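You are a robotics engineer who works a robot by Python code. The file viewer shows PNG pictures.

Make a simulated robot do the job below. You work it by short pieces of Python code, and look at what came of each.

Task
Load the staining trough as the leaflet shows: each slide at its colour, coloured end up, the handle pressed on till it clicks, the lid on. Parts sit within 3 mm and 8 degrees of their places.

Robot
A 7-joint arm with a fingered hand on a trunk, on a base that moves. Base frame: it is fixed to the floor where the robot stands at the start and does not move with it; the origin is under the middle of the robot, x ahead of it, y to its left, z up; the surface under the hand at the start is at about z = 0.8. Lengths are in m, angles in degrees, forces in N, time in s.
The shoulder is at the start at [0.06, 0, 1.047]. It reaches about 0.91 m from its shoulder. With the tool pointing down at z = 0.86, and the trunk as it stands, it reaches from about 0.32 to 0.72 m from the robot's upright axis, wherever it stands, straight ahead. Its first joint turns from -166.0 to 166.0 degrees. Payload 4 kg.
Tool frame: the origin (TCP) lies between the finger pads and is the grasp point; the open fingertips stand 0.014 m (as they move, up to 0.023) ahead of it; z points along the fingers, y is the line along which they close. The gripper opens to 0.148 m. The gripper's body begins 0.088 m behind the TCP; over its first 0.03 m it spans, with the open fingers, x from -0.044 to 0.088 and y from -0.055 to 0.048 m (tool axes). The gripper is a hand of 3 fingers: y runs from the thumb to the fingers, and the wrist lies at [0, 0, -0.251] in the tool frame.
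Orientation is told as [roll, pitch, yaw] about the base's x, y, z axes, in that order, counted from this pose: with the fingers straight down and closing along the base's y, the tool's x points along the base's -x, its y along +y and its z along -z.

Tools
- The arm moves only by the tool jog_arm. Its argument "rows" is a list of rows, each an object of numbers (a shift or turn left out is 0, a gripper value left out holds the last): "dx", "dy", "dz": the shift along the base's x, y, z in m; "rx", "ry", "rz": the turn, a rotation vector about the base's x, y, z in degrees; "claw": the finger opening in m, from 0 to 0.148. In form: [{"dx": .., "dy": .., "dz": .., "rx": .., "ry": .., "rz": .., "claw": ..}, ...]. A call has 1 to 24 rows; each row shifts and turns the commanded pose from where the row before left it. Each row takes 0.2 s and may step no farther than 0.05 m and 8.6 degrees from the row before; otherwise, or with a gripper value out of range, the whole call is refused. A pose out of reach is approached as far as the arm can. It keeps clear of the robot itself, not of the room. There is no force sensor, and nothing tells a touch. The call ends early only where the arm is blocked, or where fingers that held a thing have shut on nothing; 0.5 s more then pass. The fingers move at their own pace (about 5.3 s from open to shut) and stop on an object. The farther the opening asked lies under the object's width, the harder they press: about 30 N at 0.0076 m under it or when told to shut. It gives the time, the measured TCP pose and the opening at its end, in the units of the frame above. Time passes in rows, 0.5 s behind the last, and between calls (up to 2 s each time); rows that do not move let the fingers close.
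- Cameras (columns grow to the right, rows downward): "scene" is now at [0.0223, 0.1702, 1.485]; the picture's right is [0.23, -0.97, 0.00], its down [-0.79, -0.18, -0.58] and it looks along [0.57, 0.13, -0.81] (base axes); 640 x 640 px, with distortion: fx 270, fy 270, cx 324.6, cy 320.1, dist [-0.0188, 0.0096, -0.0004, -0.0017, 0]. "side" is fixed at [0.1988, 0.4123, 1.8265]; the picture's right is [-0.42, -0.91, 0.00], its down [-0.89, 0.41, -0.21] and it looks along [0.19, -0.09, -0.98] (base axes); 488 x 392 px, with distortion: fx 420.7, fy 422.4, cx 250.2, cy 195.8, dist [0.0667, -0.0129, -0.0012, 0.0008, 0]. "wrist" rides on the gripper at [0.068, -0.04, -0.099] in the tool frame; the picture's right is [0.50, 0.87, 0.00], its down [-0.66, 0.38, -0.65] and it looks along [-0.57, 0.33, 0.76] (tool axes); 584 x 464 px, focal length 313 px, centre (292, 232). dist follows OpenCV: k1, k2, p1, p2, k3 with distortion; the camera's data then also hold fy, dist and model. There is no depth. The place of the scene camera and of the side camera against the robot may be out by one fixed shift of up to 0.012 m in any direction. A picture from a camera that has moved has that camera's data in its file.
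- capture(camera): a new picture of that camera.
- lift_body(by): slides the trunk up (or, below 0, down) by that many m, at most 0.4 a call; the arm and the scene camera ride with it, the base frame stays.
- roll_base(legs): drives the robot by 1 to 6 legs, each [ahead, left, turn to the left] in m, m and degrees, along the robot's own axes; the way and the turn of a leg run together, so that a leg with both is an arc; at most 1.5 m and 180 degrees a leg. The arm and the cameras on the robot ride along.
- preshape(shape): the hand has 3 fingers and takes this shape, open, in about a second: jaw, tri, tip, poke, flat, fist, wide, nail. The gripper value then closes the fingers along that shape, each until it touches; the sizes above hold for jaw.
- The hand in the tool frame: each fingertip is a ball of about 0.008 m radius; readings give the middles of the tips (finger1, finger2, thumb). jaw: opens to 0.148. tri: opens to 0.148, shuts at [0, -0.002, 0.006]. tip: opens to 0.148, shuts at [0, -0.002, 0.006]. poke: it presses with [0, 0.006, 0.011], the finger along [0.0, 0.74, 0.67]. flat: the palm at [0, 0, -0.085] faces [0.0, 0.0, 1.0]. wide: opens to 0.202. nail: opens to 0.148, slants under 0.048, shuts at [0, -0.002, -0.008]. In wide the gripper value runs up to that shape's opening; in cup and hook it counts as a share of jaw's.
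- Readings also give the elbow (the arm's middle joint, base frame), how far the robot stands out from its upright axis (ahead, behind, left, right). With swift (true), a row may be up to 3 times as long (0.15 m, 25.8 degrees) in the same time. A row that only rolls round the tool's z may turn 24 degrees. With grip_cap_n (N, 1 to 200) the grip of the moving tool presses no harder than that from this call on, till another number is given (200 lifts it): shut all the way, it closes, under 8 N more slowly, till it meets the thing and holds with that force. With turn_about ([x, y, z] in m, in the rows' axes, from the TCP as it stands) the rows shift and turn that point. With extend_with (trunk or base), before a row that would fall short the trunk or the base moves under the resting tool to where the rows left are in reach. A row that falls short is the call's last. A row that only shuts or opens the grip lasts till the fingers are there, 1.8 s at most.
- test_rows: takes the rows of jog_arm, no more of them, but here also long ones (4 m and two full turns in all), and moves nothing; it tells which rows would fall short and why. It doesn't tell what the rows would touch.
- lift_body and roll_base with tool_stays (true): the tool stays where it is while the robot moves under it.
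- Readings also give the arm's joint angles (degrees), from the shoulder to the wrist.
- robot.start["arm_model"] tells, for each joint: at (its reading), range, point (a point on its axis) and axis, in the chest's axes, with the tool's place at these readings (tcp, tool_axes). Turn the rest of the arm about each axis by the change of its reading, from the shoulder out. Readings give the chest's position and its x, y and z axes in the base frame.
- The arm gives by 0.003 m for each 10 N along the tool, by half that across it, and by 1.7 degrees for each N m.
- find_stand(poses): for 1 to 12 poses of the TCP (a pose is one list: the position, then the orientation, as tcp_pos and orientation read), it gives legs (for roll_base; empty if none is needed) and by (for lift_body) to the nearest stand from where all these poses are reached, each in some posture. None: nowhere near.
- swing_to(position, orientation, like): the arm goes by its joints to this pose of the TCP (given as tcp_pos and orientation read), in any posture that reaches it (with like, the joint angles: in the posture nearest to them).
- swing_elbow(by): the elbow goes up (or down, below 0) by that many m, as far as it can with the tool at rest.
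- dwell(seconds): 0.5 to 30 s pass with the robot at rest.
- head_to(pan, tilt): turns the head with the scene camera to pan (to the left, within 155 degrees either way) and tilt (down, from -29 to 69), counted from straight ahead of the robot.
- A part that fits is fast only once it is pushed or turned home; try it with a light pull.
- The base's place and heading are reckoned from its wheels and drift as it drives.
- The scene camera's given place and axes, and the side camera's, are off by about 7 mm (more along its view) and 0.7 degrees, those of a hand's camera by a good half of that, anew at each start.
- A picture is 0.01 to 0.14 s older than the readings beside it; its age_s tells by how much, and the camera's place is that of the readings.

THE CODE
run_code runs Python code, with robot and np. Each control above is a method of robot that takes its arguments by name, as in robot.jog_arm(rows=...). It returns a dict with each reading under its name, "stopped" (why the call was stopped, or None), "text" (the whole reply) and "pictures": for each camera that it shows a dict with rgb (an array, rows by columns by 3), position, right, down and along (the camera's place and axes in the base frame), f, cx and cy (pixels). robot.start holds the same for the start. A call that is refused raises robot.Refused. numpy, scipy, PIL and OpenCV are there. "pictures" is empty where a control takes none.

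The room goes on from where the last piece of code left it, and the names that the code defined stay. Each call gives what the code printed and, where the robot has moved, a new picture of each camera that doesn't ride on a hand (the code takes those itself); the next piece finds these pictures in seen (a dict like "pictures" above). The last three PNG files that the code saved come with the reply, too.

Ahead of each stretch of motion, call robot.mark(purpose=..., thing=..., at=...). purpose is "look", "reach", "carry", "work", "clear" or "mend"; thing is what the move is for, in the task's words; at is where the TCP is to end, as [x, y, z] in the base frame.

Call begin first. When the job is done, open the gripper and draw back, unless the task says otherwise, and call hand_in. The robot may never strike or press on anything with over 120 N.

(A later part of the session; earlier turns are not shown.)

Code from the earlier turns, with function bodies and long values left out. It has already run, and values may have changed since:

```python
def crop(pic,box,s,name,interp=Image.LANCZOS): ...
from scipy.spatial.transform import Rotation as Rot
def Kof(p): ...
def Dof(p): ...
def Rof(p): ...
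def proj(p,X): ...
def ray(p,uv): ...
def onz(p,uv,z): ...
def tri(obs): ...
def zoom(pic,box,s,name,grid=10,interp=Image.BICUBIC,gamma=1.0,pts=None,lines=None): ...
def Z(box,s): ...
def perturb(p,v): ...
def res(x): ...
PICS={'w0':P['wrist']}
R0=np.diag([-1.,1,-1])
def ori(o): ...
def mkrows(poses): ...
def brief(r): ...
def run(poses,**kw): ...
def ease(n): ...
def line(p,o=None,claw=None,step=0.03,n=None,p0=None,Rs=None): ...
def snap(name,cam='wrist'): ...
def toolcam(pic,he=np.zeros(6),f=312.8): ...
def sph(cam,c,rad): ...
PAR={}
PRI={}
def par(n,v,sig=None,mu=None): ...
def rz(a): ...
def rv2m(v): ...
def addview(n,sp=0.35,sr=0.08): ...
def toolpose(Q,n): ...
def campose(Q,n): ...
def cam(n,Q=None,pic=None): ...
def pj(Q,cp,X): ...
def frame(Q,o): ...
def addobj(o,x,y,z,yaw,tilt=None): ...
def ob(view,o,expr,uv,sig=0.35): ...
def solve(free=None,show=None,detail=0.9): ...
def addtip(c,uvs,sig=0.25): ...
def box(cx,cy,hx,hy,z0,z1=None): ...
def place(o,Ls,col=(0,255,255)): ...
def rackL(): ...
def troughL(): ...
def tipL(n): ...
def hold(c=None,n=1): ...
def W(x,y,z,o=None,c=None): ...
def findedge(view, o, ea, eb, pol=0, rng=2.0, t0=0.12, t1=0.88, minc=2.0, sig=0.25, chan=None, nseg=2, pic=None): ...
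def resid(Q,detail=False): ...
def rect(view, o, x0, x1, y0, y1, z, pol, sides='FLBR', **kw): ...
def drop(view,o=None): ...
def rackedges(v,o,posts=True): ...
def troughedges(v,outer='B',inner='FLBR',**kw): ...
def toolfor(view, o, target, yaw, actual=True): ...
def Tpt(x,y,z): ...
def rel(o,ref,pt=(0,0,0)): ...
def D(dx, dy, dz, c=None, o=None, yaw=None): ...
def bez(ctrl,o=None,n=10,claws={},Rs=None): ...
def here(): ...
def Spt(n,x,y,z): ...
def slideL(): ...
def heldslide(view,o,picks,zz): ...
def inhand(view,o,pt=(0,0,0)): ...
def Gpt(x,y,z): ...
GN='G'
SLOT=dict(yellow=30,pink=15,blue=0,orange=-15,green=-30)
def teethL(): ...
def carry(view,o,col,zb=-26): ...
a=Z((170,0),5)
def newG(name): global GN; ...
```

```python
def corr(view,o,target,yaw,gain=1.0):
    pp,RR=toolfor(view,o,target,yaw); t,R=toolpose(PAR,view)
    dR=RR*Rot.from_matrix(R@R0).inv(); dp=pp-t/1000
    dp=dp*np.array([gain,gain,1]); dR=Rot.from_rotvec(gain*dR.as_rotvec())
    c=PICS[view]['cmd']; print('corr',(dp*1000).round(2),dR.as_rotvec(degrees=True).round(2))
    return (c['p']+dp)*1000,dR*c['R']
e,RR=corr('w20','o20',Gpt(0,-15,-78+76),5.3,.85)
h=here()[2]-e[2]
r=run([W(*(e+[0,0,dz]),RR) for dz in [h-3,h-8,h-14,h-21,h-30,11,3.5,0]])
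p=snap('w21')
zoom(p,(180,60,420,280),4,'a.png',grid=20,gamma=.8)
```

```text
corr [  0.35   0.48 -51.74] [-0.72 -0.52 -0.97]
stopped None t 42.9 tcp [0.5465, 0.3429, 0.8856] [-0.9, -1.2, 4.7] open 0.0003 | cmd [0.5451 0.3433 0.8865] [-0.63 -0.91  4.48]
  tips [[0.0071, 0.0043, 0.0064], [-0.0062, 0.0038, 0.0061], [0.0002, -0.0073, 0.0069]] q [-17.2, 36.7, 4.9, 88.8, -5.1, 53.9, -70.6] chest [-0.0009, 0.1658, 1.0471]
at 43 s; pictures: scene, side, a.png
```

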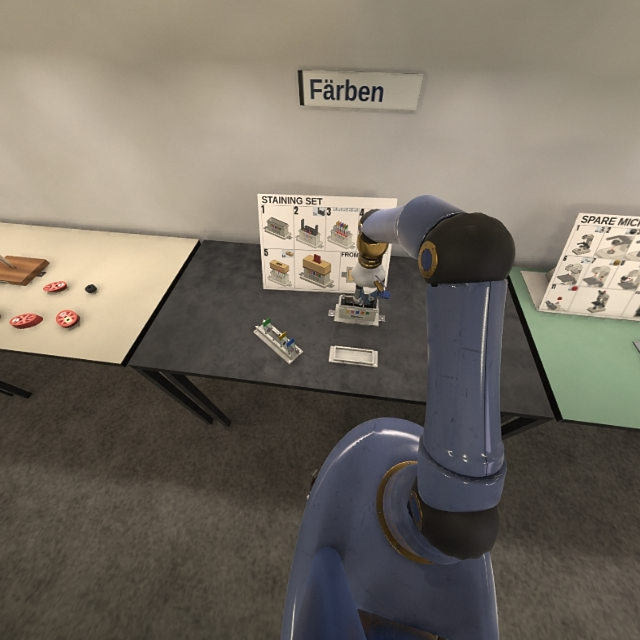

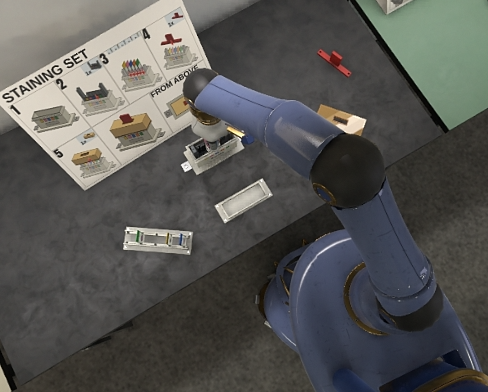

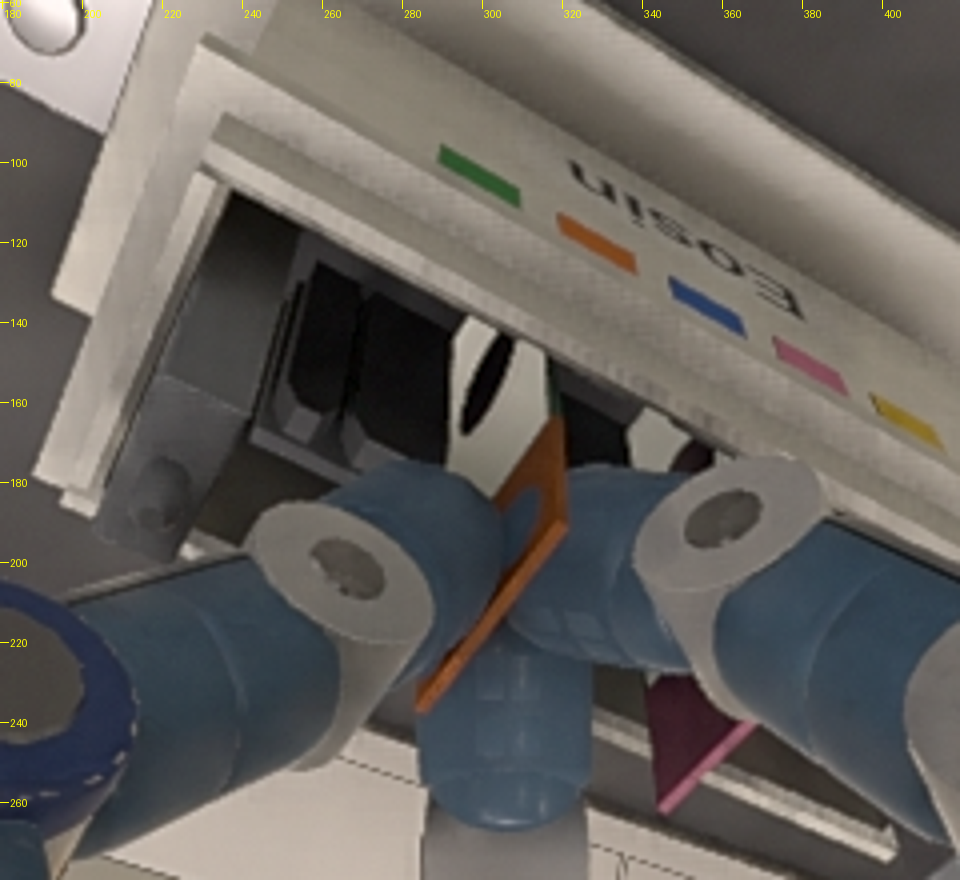

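```python
robot.mark(purpose='clear',thing='orange slide',at=[0.545,0.3445,0.90])
q=D(0,1,0); r=run([D(0,.5,0,0.013),q,q])
def toslide(col,dz=0.7,first=None):
    g=Spt(col,0,3.2,dz); print(g)
    robot.mark(purpose='reach',thing=col+' slide',at=list(g/1000))
    ps=first if first is not None else [D(0,0,4),D(0,0,13,0.020)]
    s0=ps[-1][0]*1000
    ps+=bez([s0,np.r_[s0[:2],950],g+[0,0,75],g+[0,0,13]],-29.3,11)+[W(*(g+[0,0,4]),-29.3),W(*g,-29.3)]
    print(np.array([q[0]*1000 for q in ps]).round(0).tolist())
    return ps
r=run(toslide('blue'))
p=snap('w22'); addview('w22',.5,.12)
L=tipL('w22')
for n in ['green','yellow','blue']: L+=place(n,slideL())
zoom(cam('w22'),(180,60,440,300),4,'a.png',grid=20,gamma=.8,lines=L)
```

```text
stopped None t 44.5 tcp [0.5456, 0.3444, 0.8857] [-0.9, -1.1, 4.6] open 0.0118 | cmd [0.545  0.3443 0.8865] [-0.63 -0.91  4.48]
  tips [[0.0118, 0.0065, 0.006], [-0.0122, 0.0082, 0.0053], [0.0001, -0.0153, 0.0057]] q [-17.3, 36.7, 5.0, 88.8, -5.1, 53.9, -70.4] chest [-0.0009, 0.1658, 1.0471]
[361.32032306 518.60256003 881.93224636]
[[545.0, 344.0, 890.0], [545.0, 344.0, 899.0], [540.0, 349.0, 913.0], [526.0, 362.0, 924.0], [508.0, 380.0, 932.0], [486.0, 400.0, 937.0], [464.0, 422.0, 939.0], [440.0, 444.0, 939.0], [417.0, 465.0, 937.0], [396.0, 485.0, 931.0], [378.0, 503.0, 923.0], [365.0, 515.0, 910.0], [361.0, 519.0, 895.0], [361.0, 519.0, 886.0], [361.0, 519.0, 882.0]]
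stopped None t 48.0 tcp [0.3613, 0.5188, 0.8828] [-0.1, 0.1, -29.5] open 0.0183 | cmd [0.3613 0.5186 0.8819] [  0.    0.  -29.3]
  tips [[0.015, 0.0087, 0.0061], [-0.0153, 0.009, 0.006], [0.0001, -0.0171, 0.0056]] q [-46.3, 29.7, 4.2, 102.0, -2.7, 48.5, -8.9] chest [-0.001, 0.1658, 1.0471]
at 48 s; pictures: scene, side, a.png
```

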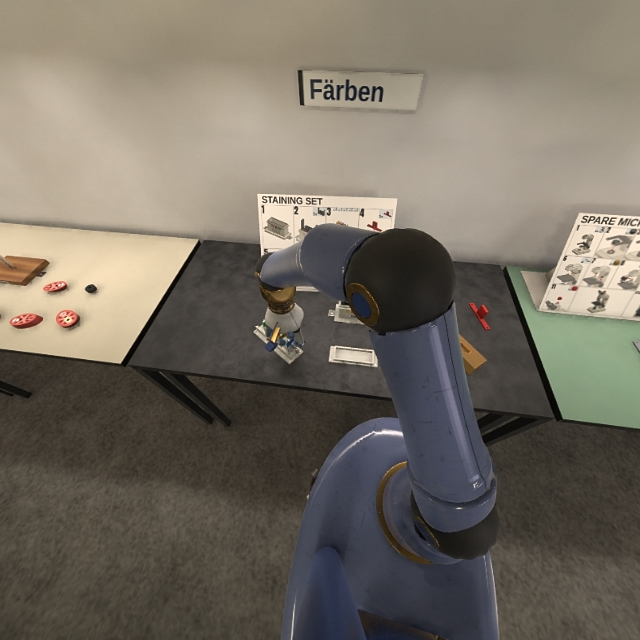

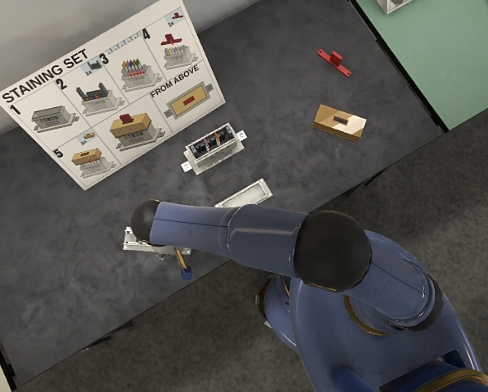

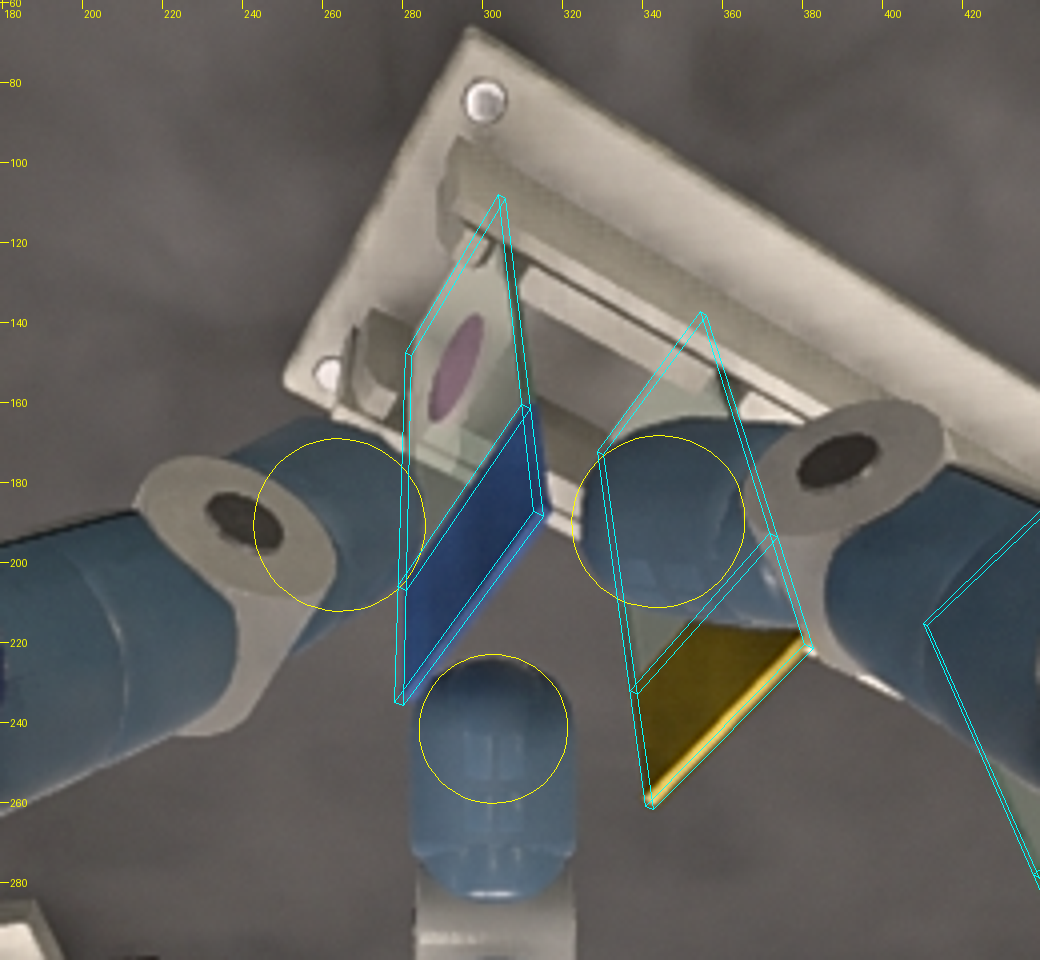

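```python
ps=[D(-.3,-1.2,0,0.0,yaw=-29.3),D(-.6,-2.4,0,yaw=-29.3)]; ps+= [ps[-1]]*4
r=run(ps,grip_cap_n=7)
p=snap('w23'); addview('w23',.5,.12)
zoom(cam('w23'),(240,90,370,260),7,'a.png',grid=10,gamma=.7)
```

```text
stopped None t 49.5 tcp [0.3597, 0.5179, 0.8815] [-0.1, 0.1, -29.5] open 0.0 | cmd [0.3596 0.5168 0.8819] [  0.    0.  -29.3]
  tips [[0.0064, 0.0045, 0.0054], [-0.0074, 0.0044, 0.0057], [0.0001, -0.0073, 0.0063]] q [-46.2, 29.4, 4.2, 102.5, -2.7, 48.2, -8.9] chest [-0.001, 0.1659, 1.0471]
at 50 s; pictures: scene, side, a.png
```

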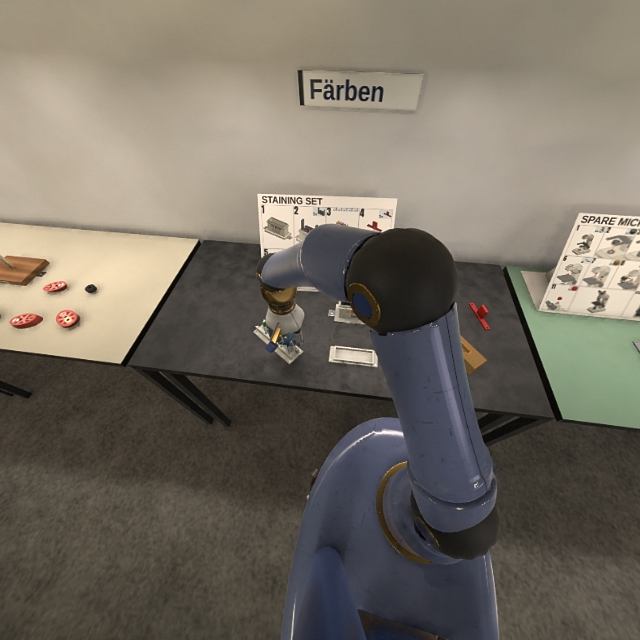

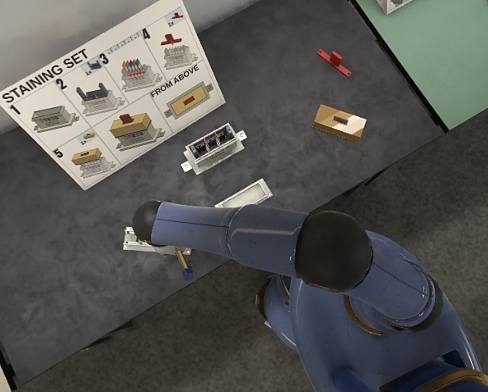

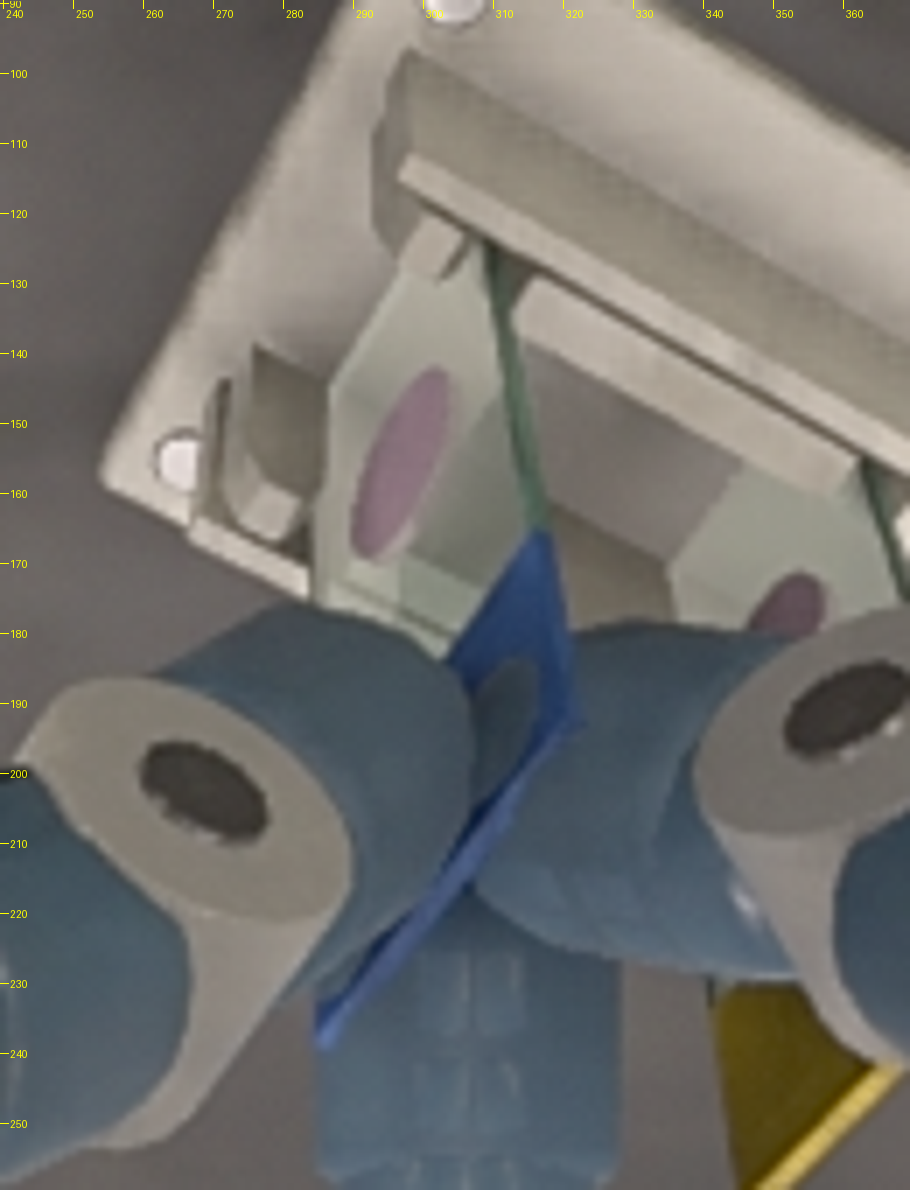

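```python
heldslide('w23','b23',[(574,719),(322,1049),(539,529),None,None,(402,463)],Z((240,90),7))
PRI['b23_z']=(881.2,.3);PRI['b23_ry']=(0,.4)
solve(['b23'],detail=1.5); print(inhand('w23','b23'),inhand('w23','b23',(0,0,-76)))
PAR['G2_yaw']=5.3
def carry(view,o,col,zb=-26):
    pp,RR=toolfor(view,o,Gpt(0,SLOT[col],zb+76),5.3); e=pp*1000+[0,.7,0]; print(e,RR.as_euler('xyz',degrees=True))
    robot.mark(purpose='carry',thing=col+' slide',at=[pp[0],pp[1],0.90])
    ps=[D(0,0,5),D(0,0,15),D(0,0,30)]; s0=ps[-1][0]*1000
    ps+=bez([s0,s0+[0,0,90],e+[-30,25,76],e+[0,0,76],e+[0,0,32]],RR,12)
    ps+=[W(*(e+[0,0,18]),RR),W(*(e+[0,0,6]),RR),W(*e,RR)]
    print(np.array([q[0]*1000 for q in ps]).round(0).tolist())
    return ps
r=run(carry('w23','b23','blue'))
p=snap('w24'); addview('w24',.5,.12)
zoom(cam('w24'),(150,0,450,250),5,'a.png',grid=20,gamma=.75)
```

```text
cost 228.6 n 1213
b23_x=359.99±0.21; b23_y=516.39±0.10; b23_z=881.30±0.28; b23_yaw=-29.49±0.42; b23_rx=-1.60±0.26; b23_ry=-0.12±0.21
(array([ 0.48, -0.32, -0.97]), array([-1.56, -0.15, -0.08])) (array([  0.69,  -2.39, -76.94]), array([-1.56, -0.15, -0.08]))
[543.19901302 358.11104772 938.75673906] [1.56501618 0.15291413 5.37967041]
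[[360.0, 517.0, 887.0], [360.0, 517.0, 897.0], [360.0, 517.0, 912.0], [361.0, 515.0, 927.0], [369.0, 509.0, 945.0], [382.0, 497.0, 962.0], [401.0, 481.0, 976.0], [422.0, 463.0, 987.0], [444.0, 443.0, 995.0], [467.0, 423.0, 1001.0], [490.0, 404.0, 1004.0], [511.0, 386.0, 1004.0], [529.0, 370.0, 999.0], [541.0, 360.0, 986.0], [543.0, 358.0, 971.0], [543.0, 358.0, 957.0], [543.0, 358.0, 945.0], [543.0, 358.0, 939.0]]
stopped None t 53.6 tcp [0.5441, 0.3586, 0.9379] [1.4, 0.1, 5.3] open 0.0 | cmd [0.5432 0.3581 0.9388] [1.57 0.15 5.38]
  tips [[0.007, 0.0038, 0.0061], [-0.0073, 0.0044, 0.0058], [-0.0005, -0.0079, 0.0062]] q [-18.1, 33.7, 4.4, 84.1, -1.2, 62.1, -73.0] chest [-0.001, 0.1658, 1.047]
at 54 s; pictures: scene, side, a.png
```

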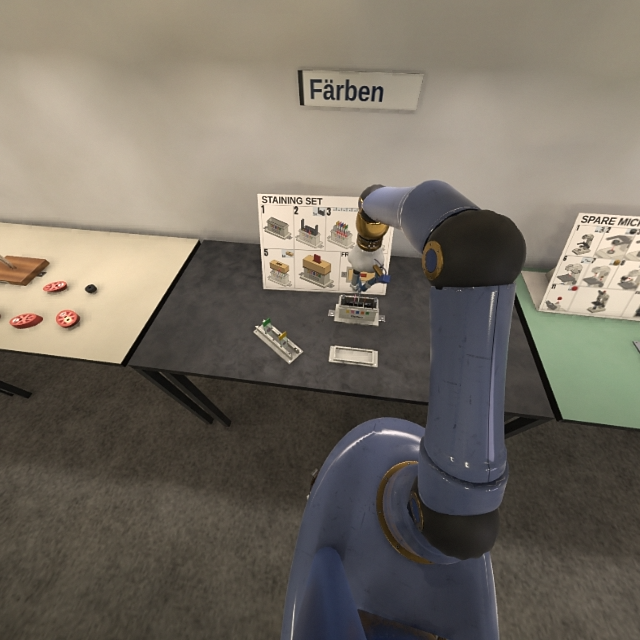

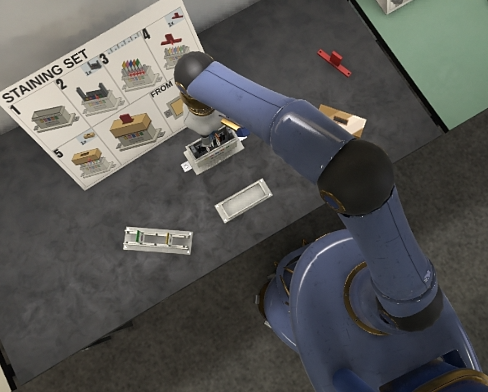

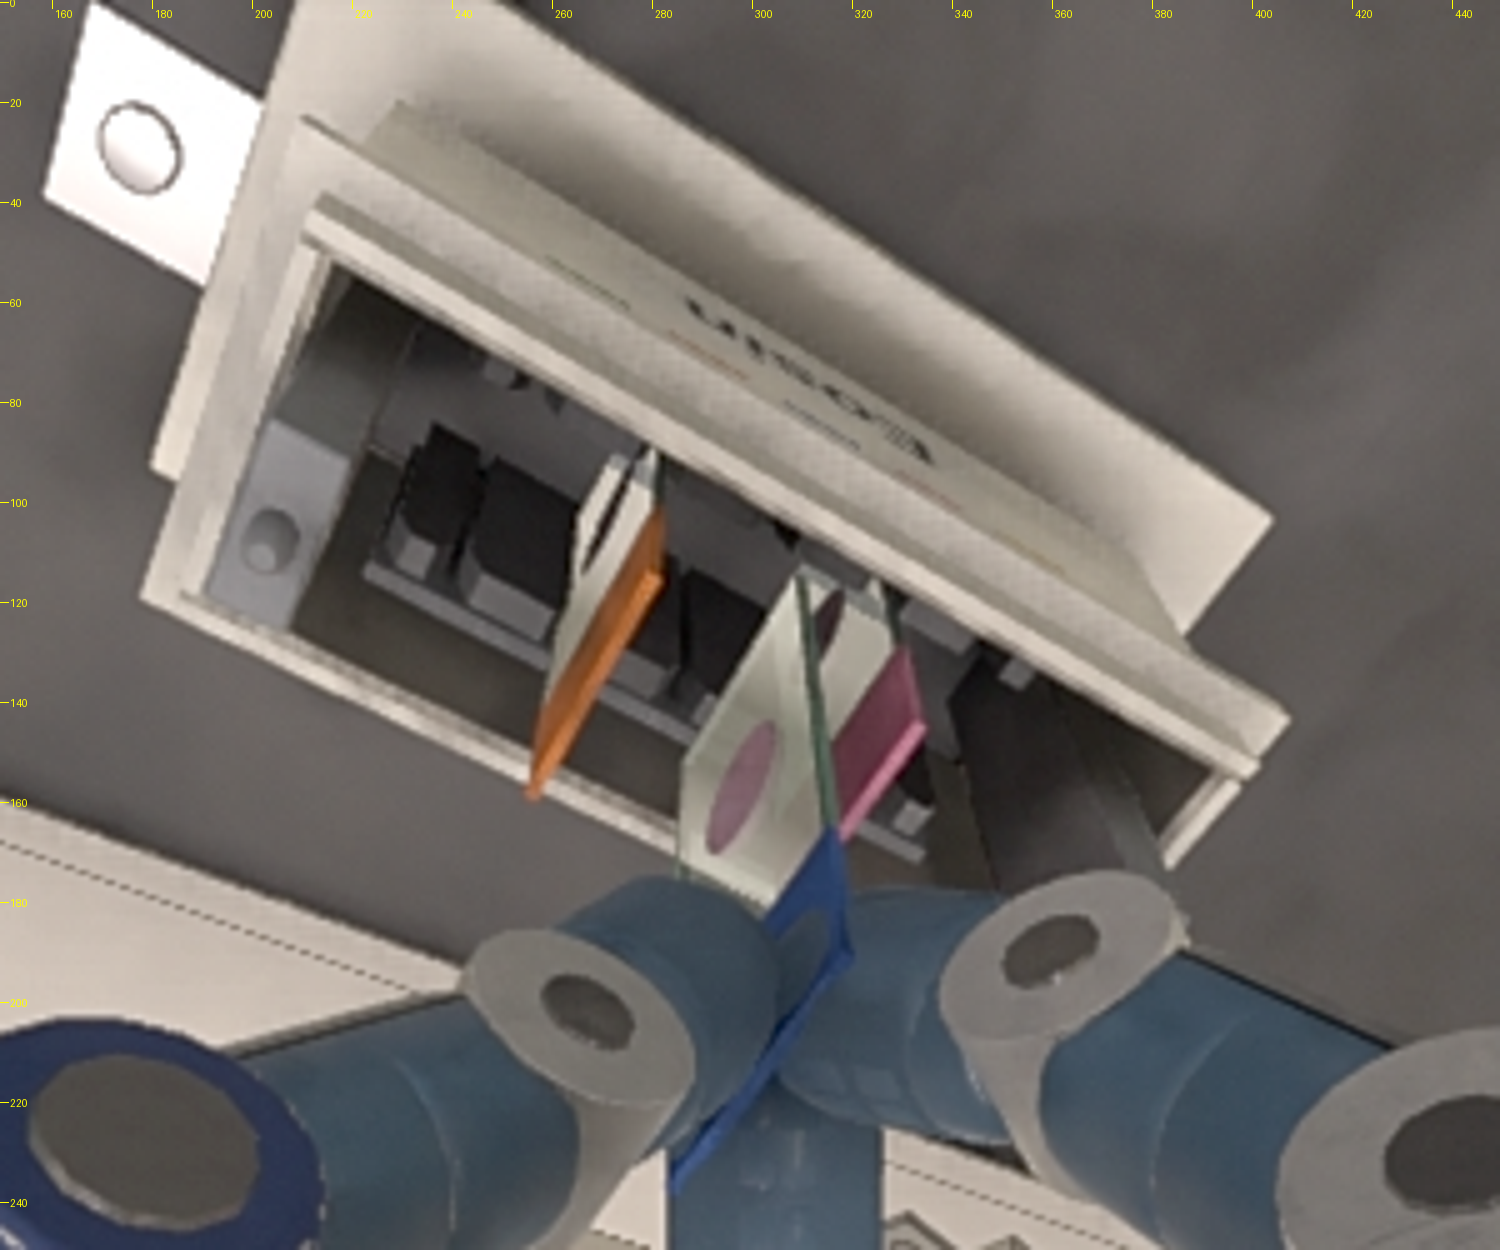

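```python
a=Z((150,0),5); newG('G3')
for ex,q in [('-Tbw,Tbl,Tbz',(1275,520)),('-Tfw,Tfl,Tfz',(1292,718)),('Tfw,-Tfl,Tfz',(137,596)),('-Tfw,-Tfl,Tfz',(301,120)),('Tew,-Tel,Tez',(42,196)),('Tbw,-Tbl,Tbz',(148,466)),('-Tw,-Tl,Tbz',(400,99))]: ob('w24','T',ex,a(*q),.4)
for ex,q in [('-Rpw,-Rpo,0',(272,417)),('-Rpw,-Rpi,0',(354,461)),('Rpw,-Rpo,0',(206,592)),('Rpw,-Rpi,0',(288,632)),('Rwo,-Rwl,Rwz',(362,574)),('Rwo,Rwl,Rwz',(920,865))]: ob('w24',GN,ex,a(*q),.4)
heldslide('w24','b24',[(846,957),(673,1194),(832,826),(799,576),(685,760),(741,787)],a)
addobj('so',*Gpt(0,-15,-2),5.3,tilt=1.5);PRI['so_ry']=(0,.4)
for ex,q in [('-Sw,0,0',(656,576)),('Sw,0,0',(529,800)),('-Sw,0,-Sc',(659,510))]: ob('w24','so',ex,a(*q),.4)
solve(['w24','b24',GN,'so'],detail=1.4,show=['zz'])
print(rect('w24',GN,'Rti','Rto',f'-1.5*pitch-Rth',f'-1.5*pitch+Rth','Rtz',1,nseg=1))
solve(['w24','b24',GN,'so'],detail=1.4)
print(inhand('w24','b24'),inhand('w24','b24',(0,0,-76)),rel(GN,'T'),rel('so',GN))
print('bottom',rel('b24',GN,(0,0,-76)),'top',rel('b24',GN))
```

```text
cost 251.6 n 1279

[1, 1, 1, 1]
cost 253.4 n 1283
w24_0=0.56±0.21; w24_1=-0.38±0.19; w24_2=0.28±0.26; w24_3=0.00±0.08; w24_4=0.06±0.09; w24_5=0.10±0.07; G3_x=544.03±0.16; G3_y=357.09±0.13; G3_z=887.77±0.10; G3_yaw=5.11±0.17; b24_x=545.05±0.41; b24_y=357.19±0.37; b24_z=936.30±0.70; b24_yaw=5.71±0.36; b24_rx=1.58±0.19; b24_ry=-0.33±0.21; so_x=546.36±0.55; so_y=340.83±0.35; so_z=886.27±1.39; so_yaw=4.47±0.61; so_rx=1.20±0.76; so_ry=-0.29±0.40
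(array([ 1.02, -0.81, -2.02]), array([ 0.09, -0.54,  0.29])) (array([  1.73,  -0.69, -78.02]), array([ 0.09, -0.54,  0.29])) (array([-0.35, -0.7 , 19.01]), array([ 0. ,  0. , -0.5])) (array([  0.88, -16.41,  -1.51]), array([ 1.2 , -0.3 , -0.65]))
bottom (array([  1.45,   2.11, -27.45]), array([ 1.58, -0.33,  0.59])) top (array([1.030e+00, 1.000e-02, 4.852e+01]), array([ 1.58, -0.33,  0.59]))
at 54 s; pictures: none, as the robot has not moved
```

```python
e,RR=corr('w24','b24',Gpt(0,0,10.7),5.2,.9)
h=here()[2]-e[2]; print(e,h)
r=run([W(*(e+[0,0,dz]),RR) for dz in [h-2,h-6,h-12,h-19,10,3,0]])
p=snap('w25')
zoom(p,(180,60,420,280),4,'a.png',grid=20,gamma=.8)
```

```text
corr [-9.100e-01 -3.000e-02 -3.784e+01] [-1.44  0.16 -0.46]
[542.28738397 358.07938512 900.91655126] 37.840187793091445
stopped None t 55.4 tcp [0.5432, 0.3579, 0.9014] [0.0, 0.5, 4.8] open 0.0 | cmd [0.5423 0.3581 0.9009] [0.14 0.45 4.92]
  tips [[0.007, 0.0038, 0.0061], [-0.0073, 0.0044, 0.0058], [-0.0005, -0.0079, 0.0062]] q [-19.0, 36.7, 3.9, 85.9, -2.6, 58.0, -71.3] chest [-0.0009, 0.1658, 1.047]
at 55 s; pictures: scene, side, a.png
```

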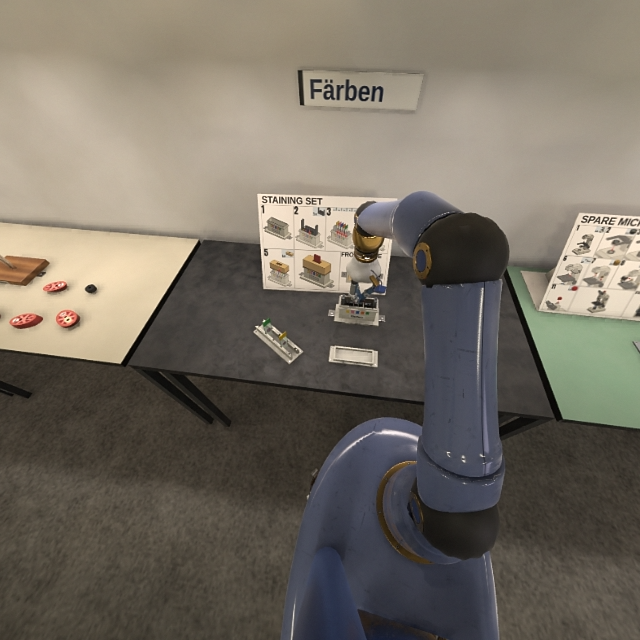

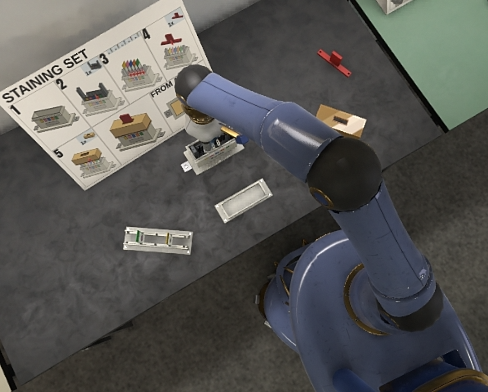

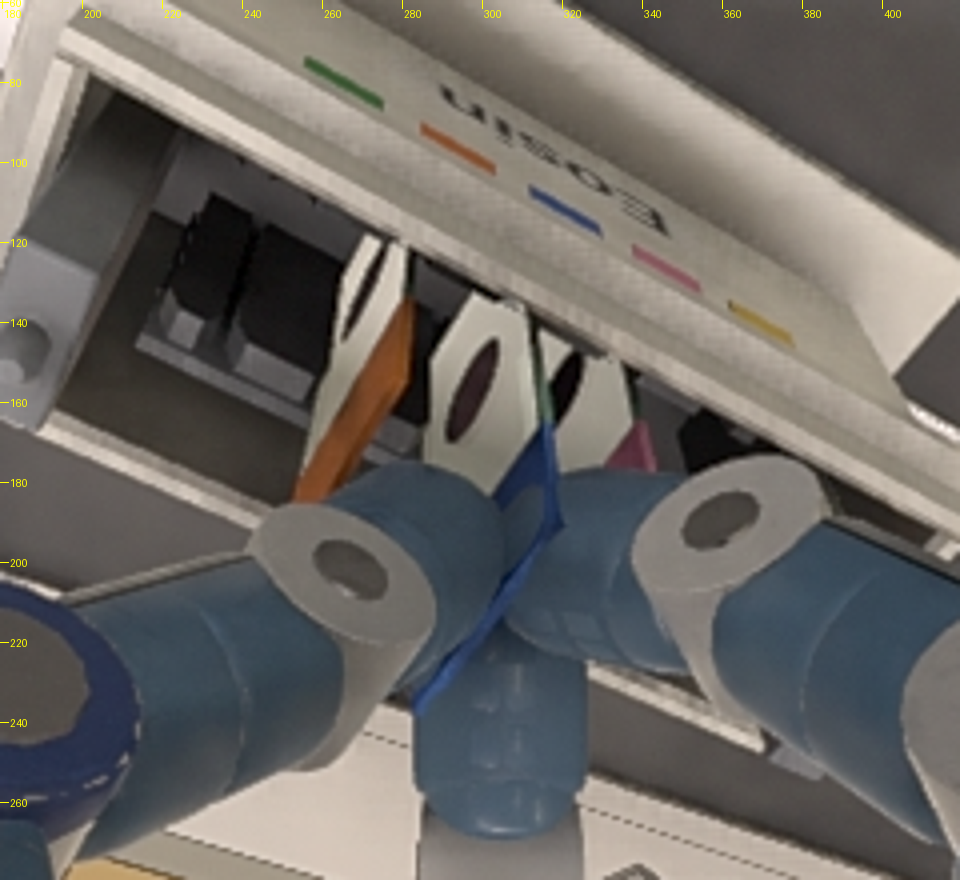

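```python
robot.mark(purpose='clear',thing='blue slide',at=[0.542,0.3595,0.915])
q=D(0,1.5,0); r=run([D(0,.6,0,0.014),q,q])
p=snap('w26'); addview('w26',.5,.12)
def seatL(cols):
    L=[]
    for c in cols: L+=box(0,SLOT[c],13,.65,PAR['Rfz']+76)
    return place(GN,L)
zoom(cam('w26'),(180,60,420,280),4,'a.png',grid=20,gamma=.8,lines=seatL(['blue','orange','pink']))
```

```text
stopped None t 56.9 tcp [0.5415, 0.3618, 0.9001] [0.0, 0.5, 4.8] open 0.0143 | cmd [0.5421 0.3596 0.9009] [0.14 0.45 4.92]
  tips [[0.0129, 0.008, 0.0059], [-0.013, 0.0073, 0.0056], [0.0005, -0.0155, 0.0059]] q [-19.2, 36.6, 3.9, 86.0, -2.6, 58.0, -71.0] chest [-0.0009, 0.1659, 1.047]
at 57 s; pictures: scene, side, a.png
```

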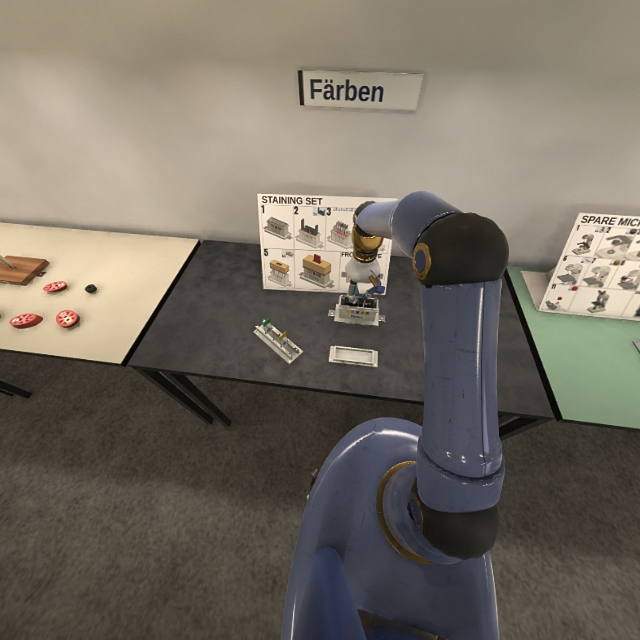

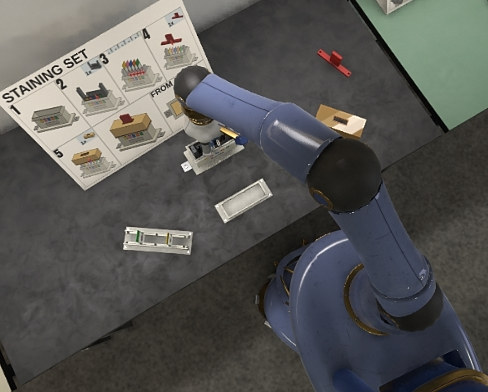

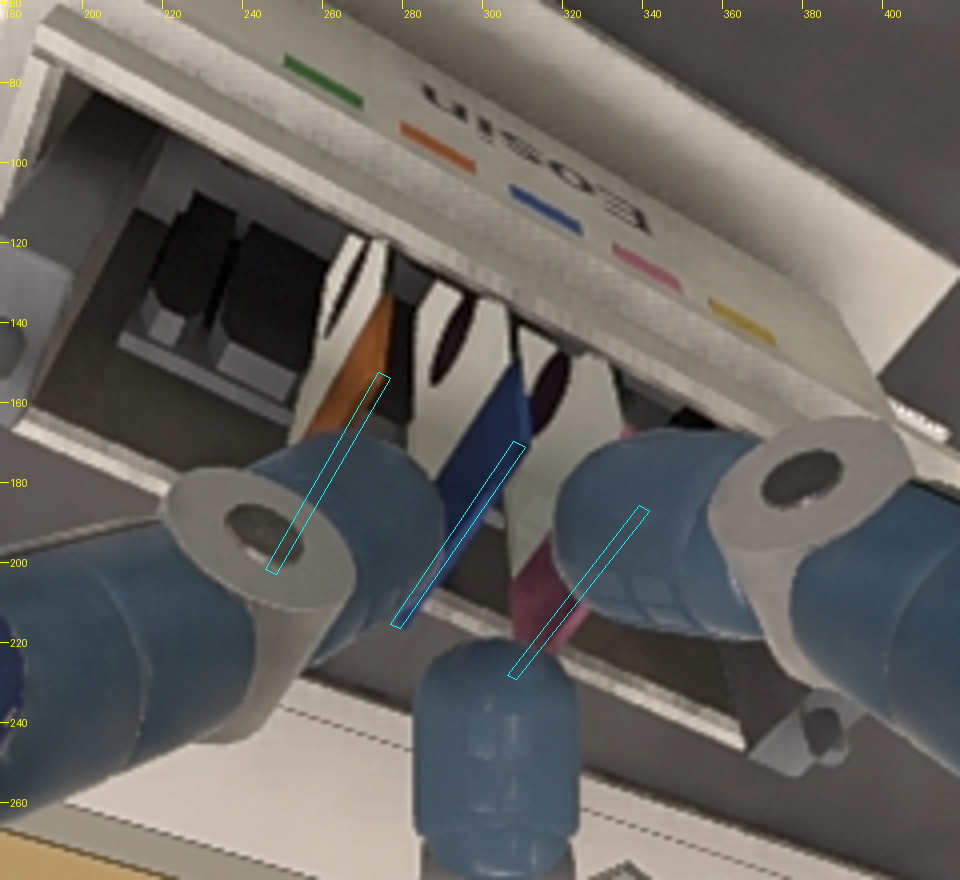

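```python
r=run(toslide('yellow',0.3,[D(0,0,6,0.020)]))
p=snap('w27'); addview('w27',.5,.12)
L=tipL('w27')
for n in ['green','yellow']: L+=place(n,slideL())
zoom(cam('w27'),(180,60,440,300),4,'a.png',grid=20,gamma=.8,lines=L)
```

```text
[376.25086961 545.58413429 881.54006658]
[[542.0, 360.0, 907.0], [537.0, 366.0, 920.0], [524.0, 380.0, 929.0], [507.0, 399.0, 935.0], [488.0, 420.0, 939.0], [467.0, 443.0, 940.0], [446.0, 467.0, 939.0], [426.0, 490.0, 937.0], [407.0, 511.0, 931.0], [391.0, 529.0, 922.0], [380.0, 542.0, 909.0], [376.0, 546.0, 895.0], [376.0, 546.0, 886.0], [376.0, 546.0, 882.0]]
stopped None t 60.1 tcp [0.3758, 0.5449, 0.8809] [-0.1, 0.1, -29.1] open 0.0198 | cmd [0.3763 0.5456 0.8815] [  0.    0.  -29.3]
  tips [[0.0154, 0.0089, 0.0056], [-0.0147, 0.0089, 0.0059], [-0.0003, -0.0176, 0.0066]] q [-50.5, 34.2, -0.5, 94.4, 0.5, 51.6, -11.1] chest [-0.0009, 0.1659, 1.0472]
at 60 s; pictures: scene, side, a.png
```

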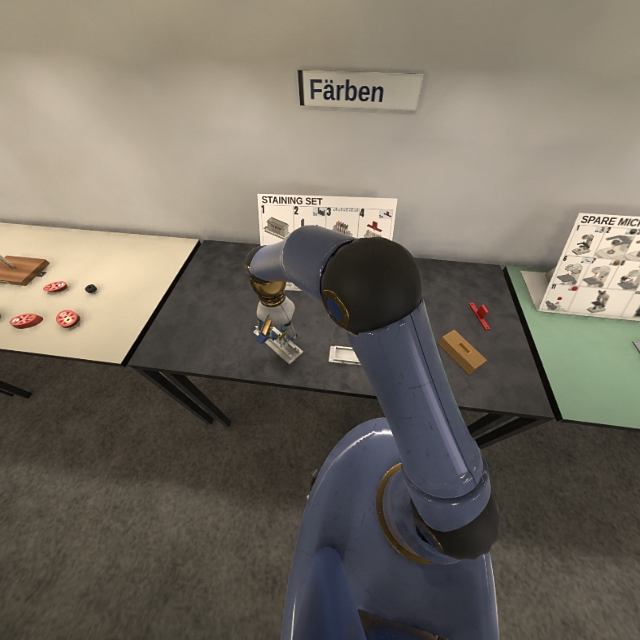

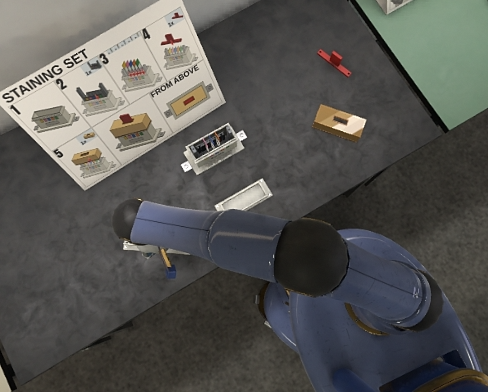

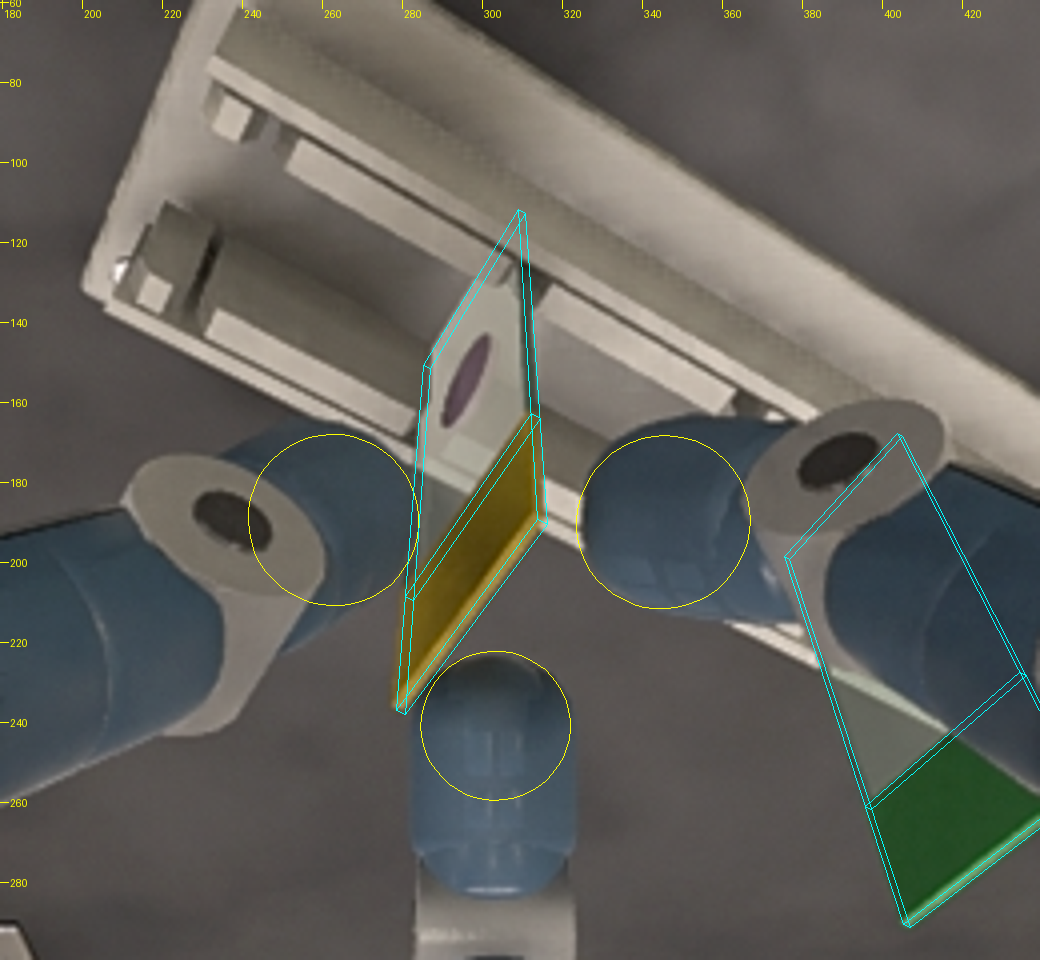

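```python
ps=[D(0,-.5,0,0.0,yaw=-29.3),D(0,-.6,0,yaw=-29.3)]; ps+= [ps[-1]]*4
r=run(ps,grip_cap_n=7)
p=snap('w28'); addview('w28',.5,.12)
zoom(cam('w28'),(240,90,370,260),7,'a.png',grid=10,gamma=.7)
```

```text
stopped None t 62.3 tcp [0.3759, 0.5449, 0.8812] [-0.1, 0.1, -29.1] open 0.0014 | cmd [0.376  0.5451 0.8815] [  0.    0.  -29.3]
  tips [[0.0067, 0.0044, 0.005], [-0.0058, 0.0039, 0.0049], [0.0, -0.0091, 0.0059]] q [-50.5, 34.1, -0.5, 94.4, 0.5, 51.6, -11.1] chest [-0.001, 0.1659, 1.0472]
at 62 s; pictures: scene, side, a.png
```

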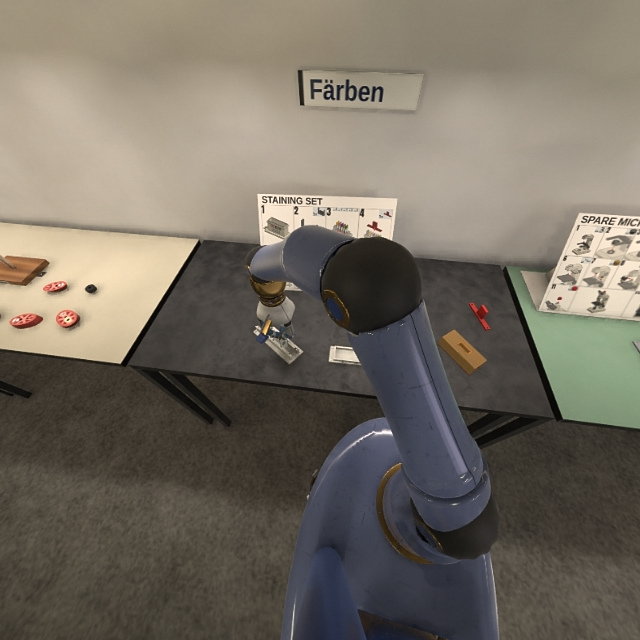

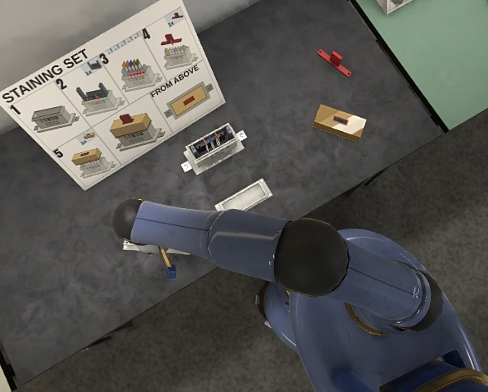

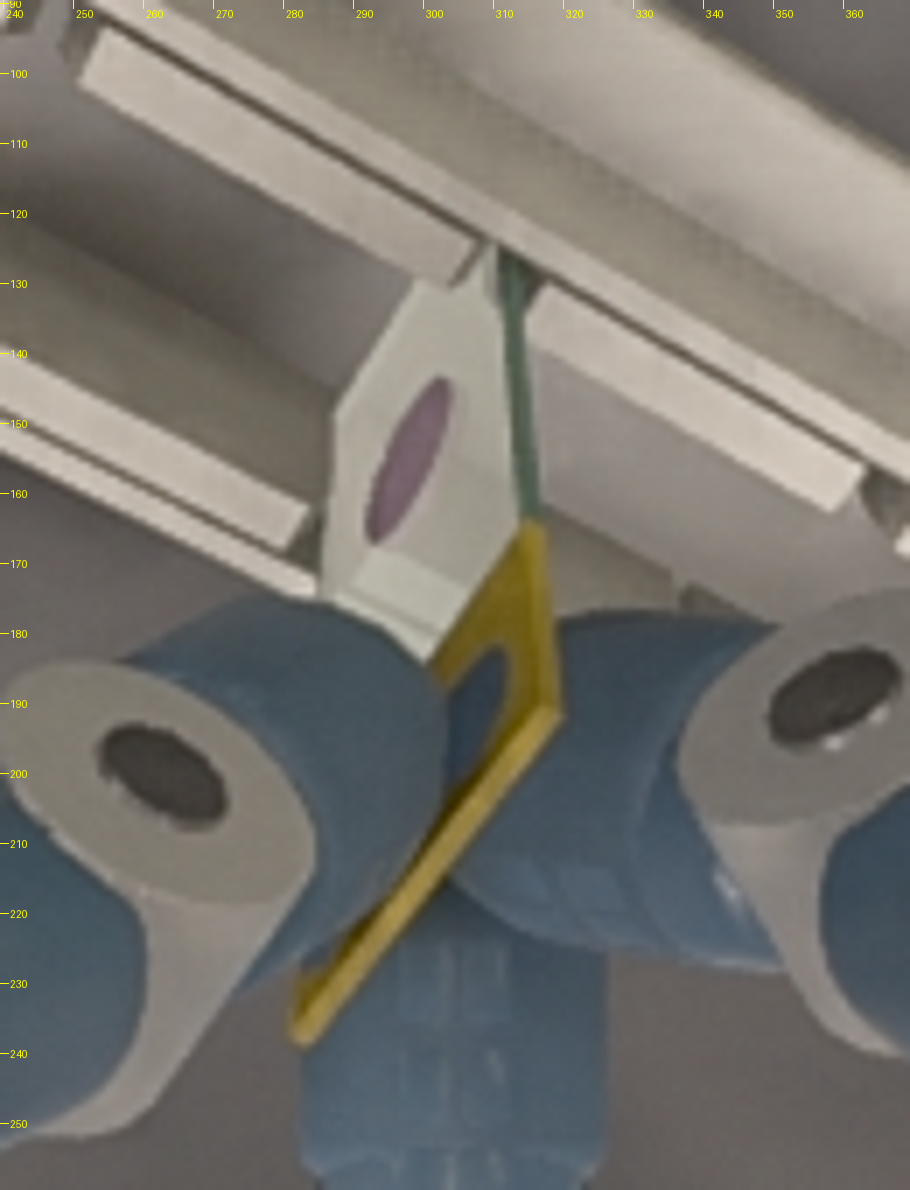

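```python
heldslide('w28','y28',[(553,711),(300,1043),(532,523),None,None,(409,461)],Z((240,90),7))
PRI['y28_z']=(881.2,.3);PRI['y28_ry']=(0,.4)
solve(['y28'],detail=1.5); print(inhand('w28','y28'),inhand('w28','y28',(0,0,-76)))
r=run(carry('w28','y28','yellow'))
p=snap('w29'); addview('w29',.5,.12)
zoom(cam('w29'),(90,0,390,250),5,'a.png',grid=20,gamma=.75)
```

```text
cost 254.6 n 1315
y28_x=375.06±0.21; y28_y=543.61±0.09; y28_z=881.30±0.27; y28_yaw=-29.42±0.41; y28_rx=0.50±0.25; y28_ry=0.22±0.21
(array([ 0.03, -1.96, -0.05]), array([ 0.52,  0.14, -0.23])) (array([ -0.16,  -1.27, -76.05]), array([ 0.52,  0.14, -0.23]))
[541.12963588 389.62257547 937.80868411] [-0.52501421 -0.14308778  5.53005009]
[[376.0, 545.0, 887.0], [376.0, 545.0, 897.0], [376.0, 545.0, 912.0], [377.0, 544.0, 926.0], [383.0, 538.0, 944.0], [395.0, 527.0, 961.0], [411.0, 511.0, 975.0], [430.0, 493.0, 986.0], [451.0, 473.0, 995.0], [472.0, 454.0, 1000.0], [493.0, 434.0, 1003.0], [512.0, 416.0, 1003.0], [529.0, 400.0, 998.0], [539.0, 391.0, 984.0], [541.0, 390.0, 970.0], [541.0, 390.0, 956.0], [541.0, 390.0, 944.0], [541.0, 390.0, 938.0]]
stopped None t 66.3 tcp [0.5413, 0.3917, 0.9375] [-0.4, -0.2, 5.4] open 0.0014 | cmd [0.5411 0.3896 0.9378] [-0.53 -0.14  5.53]
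  tips [[0.0067, 0.0044, 0.005], [-0.0058, 0.0039, 0.0049], [0.0, -0.0091, 0.0059]] q [-23.1, 35.6, 3.4, 80.7, -2.8, 63.7, -68.4] chest [-0.0008, 0.1659, 1.0472]
at 66 s; pictures: scene, side, a.png
```

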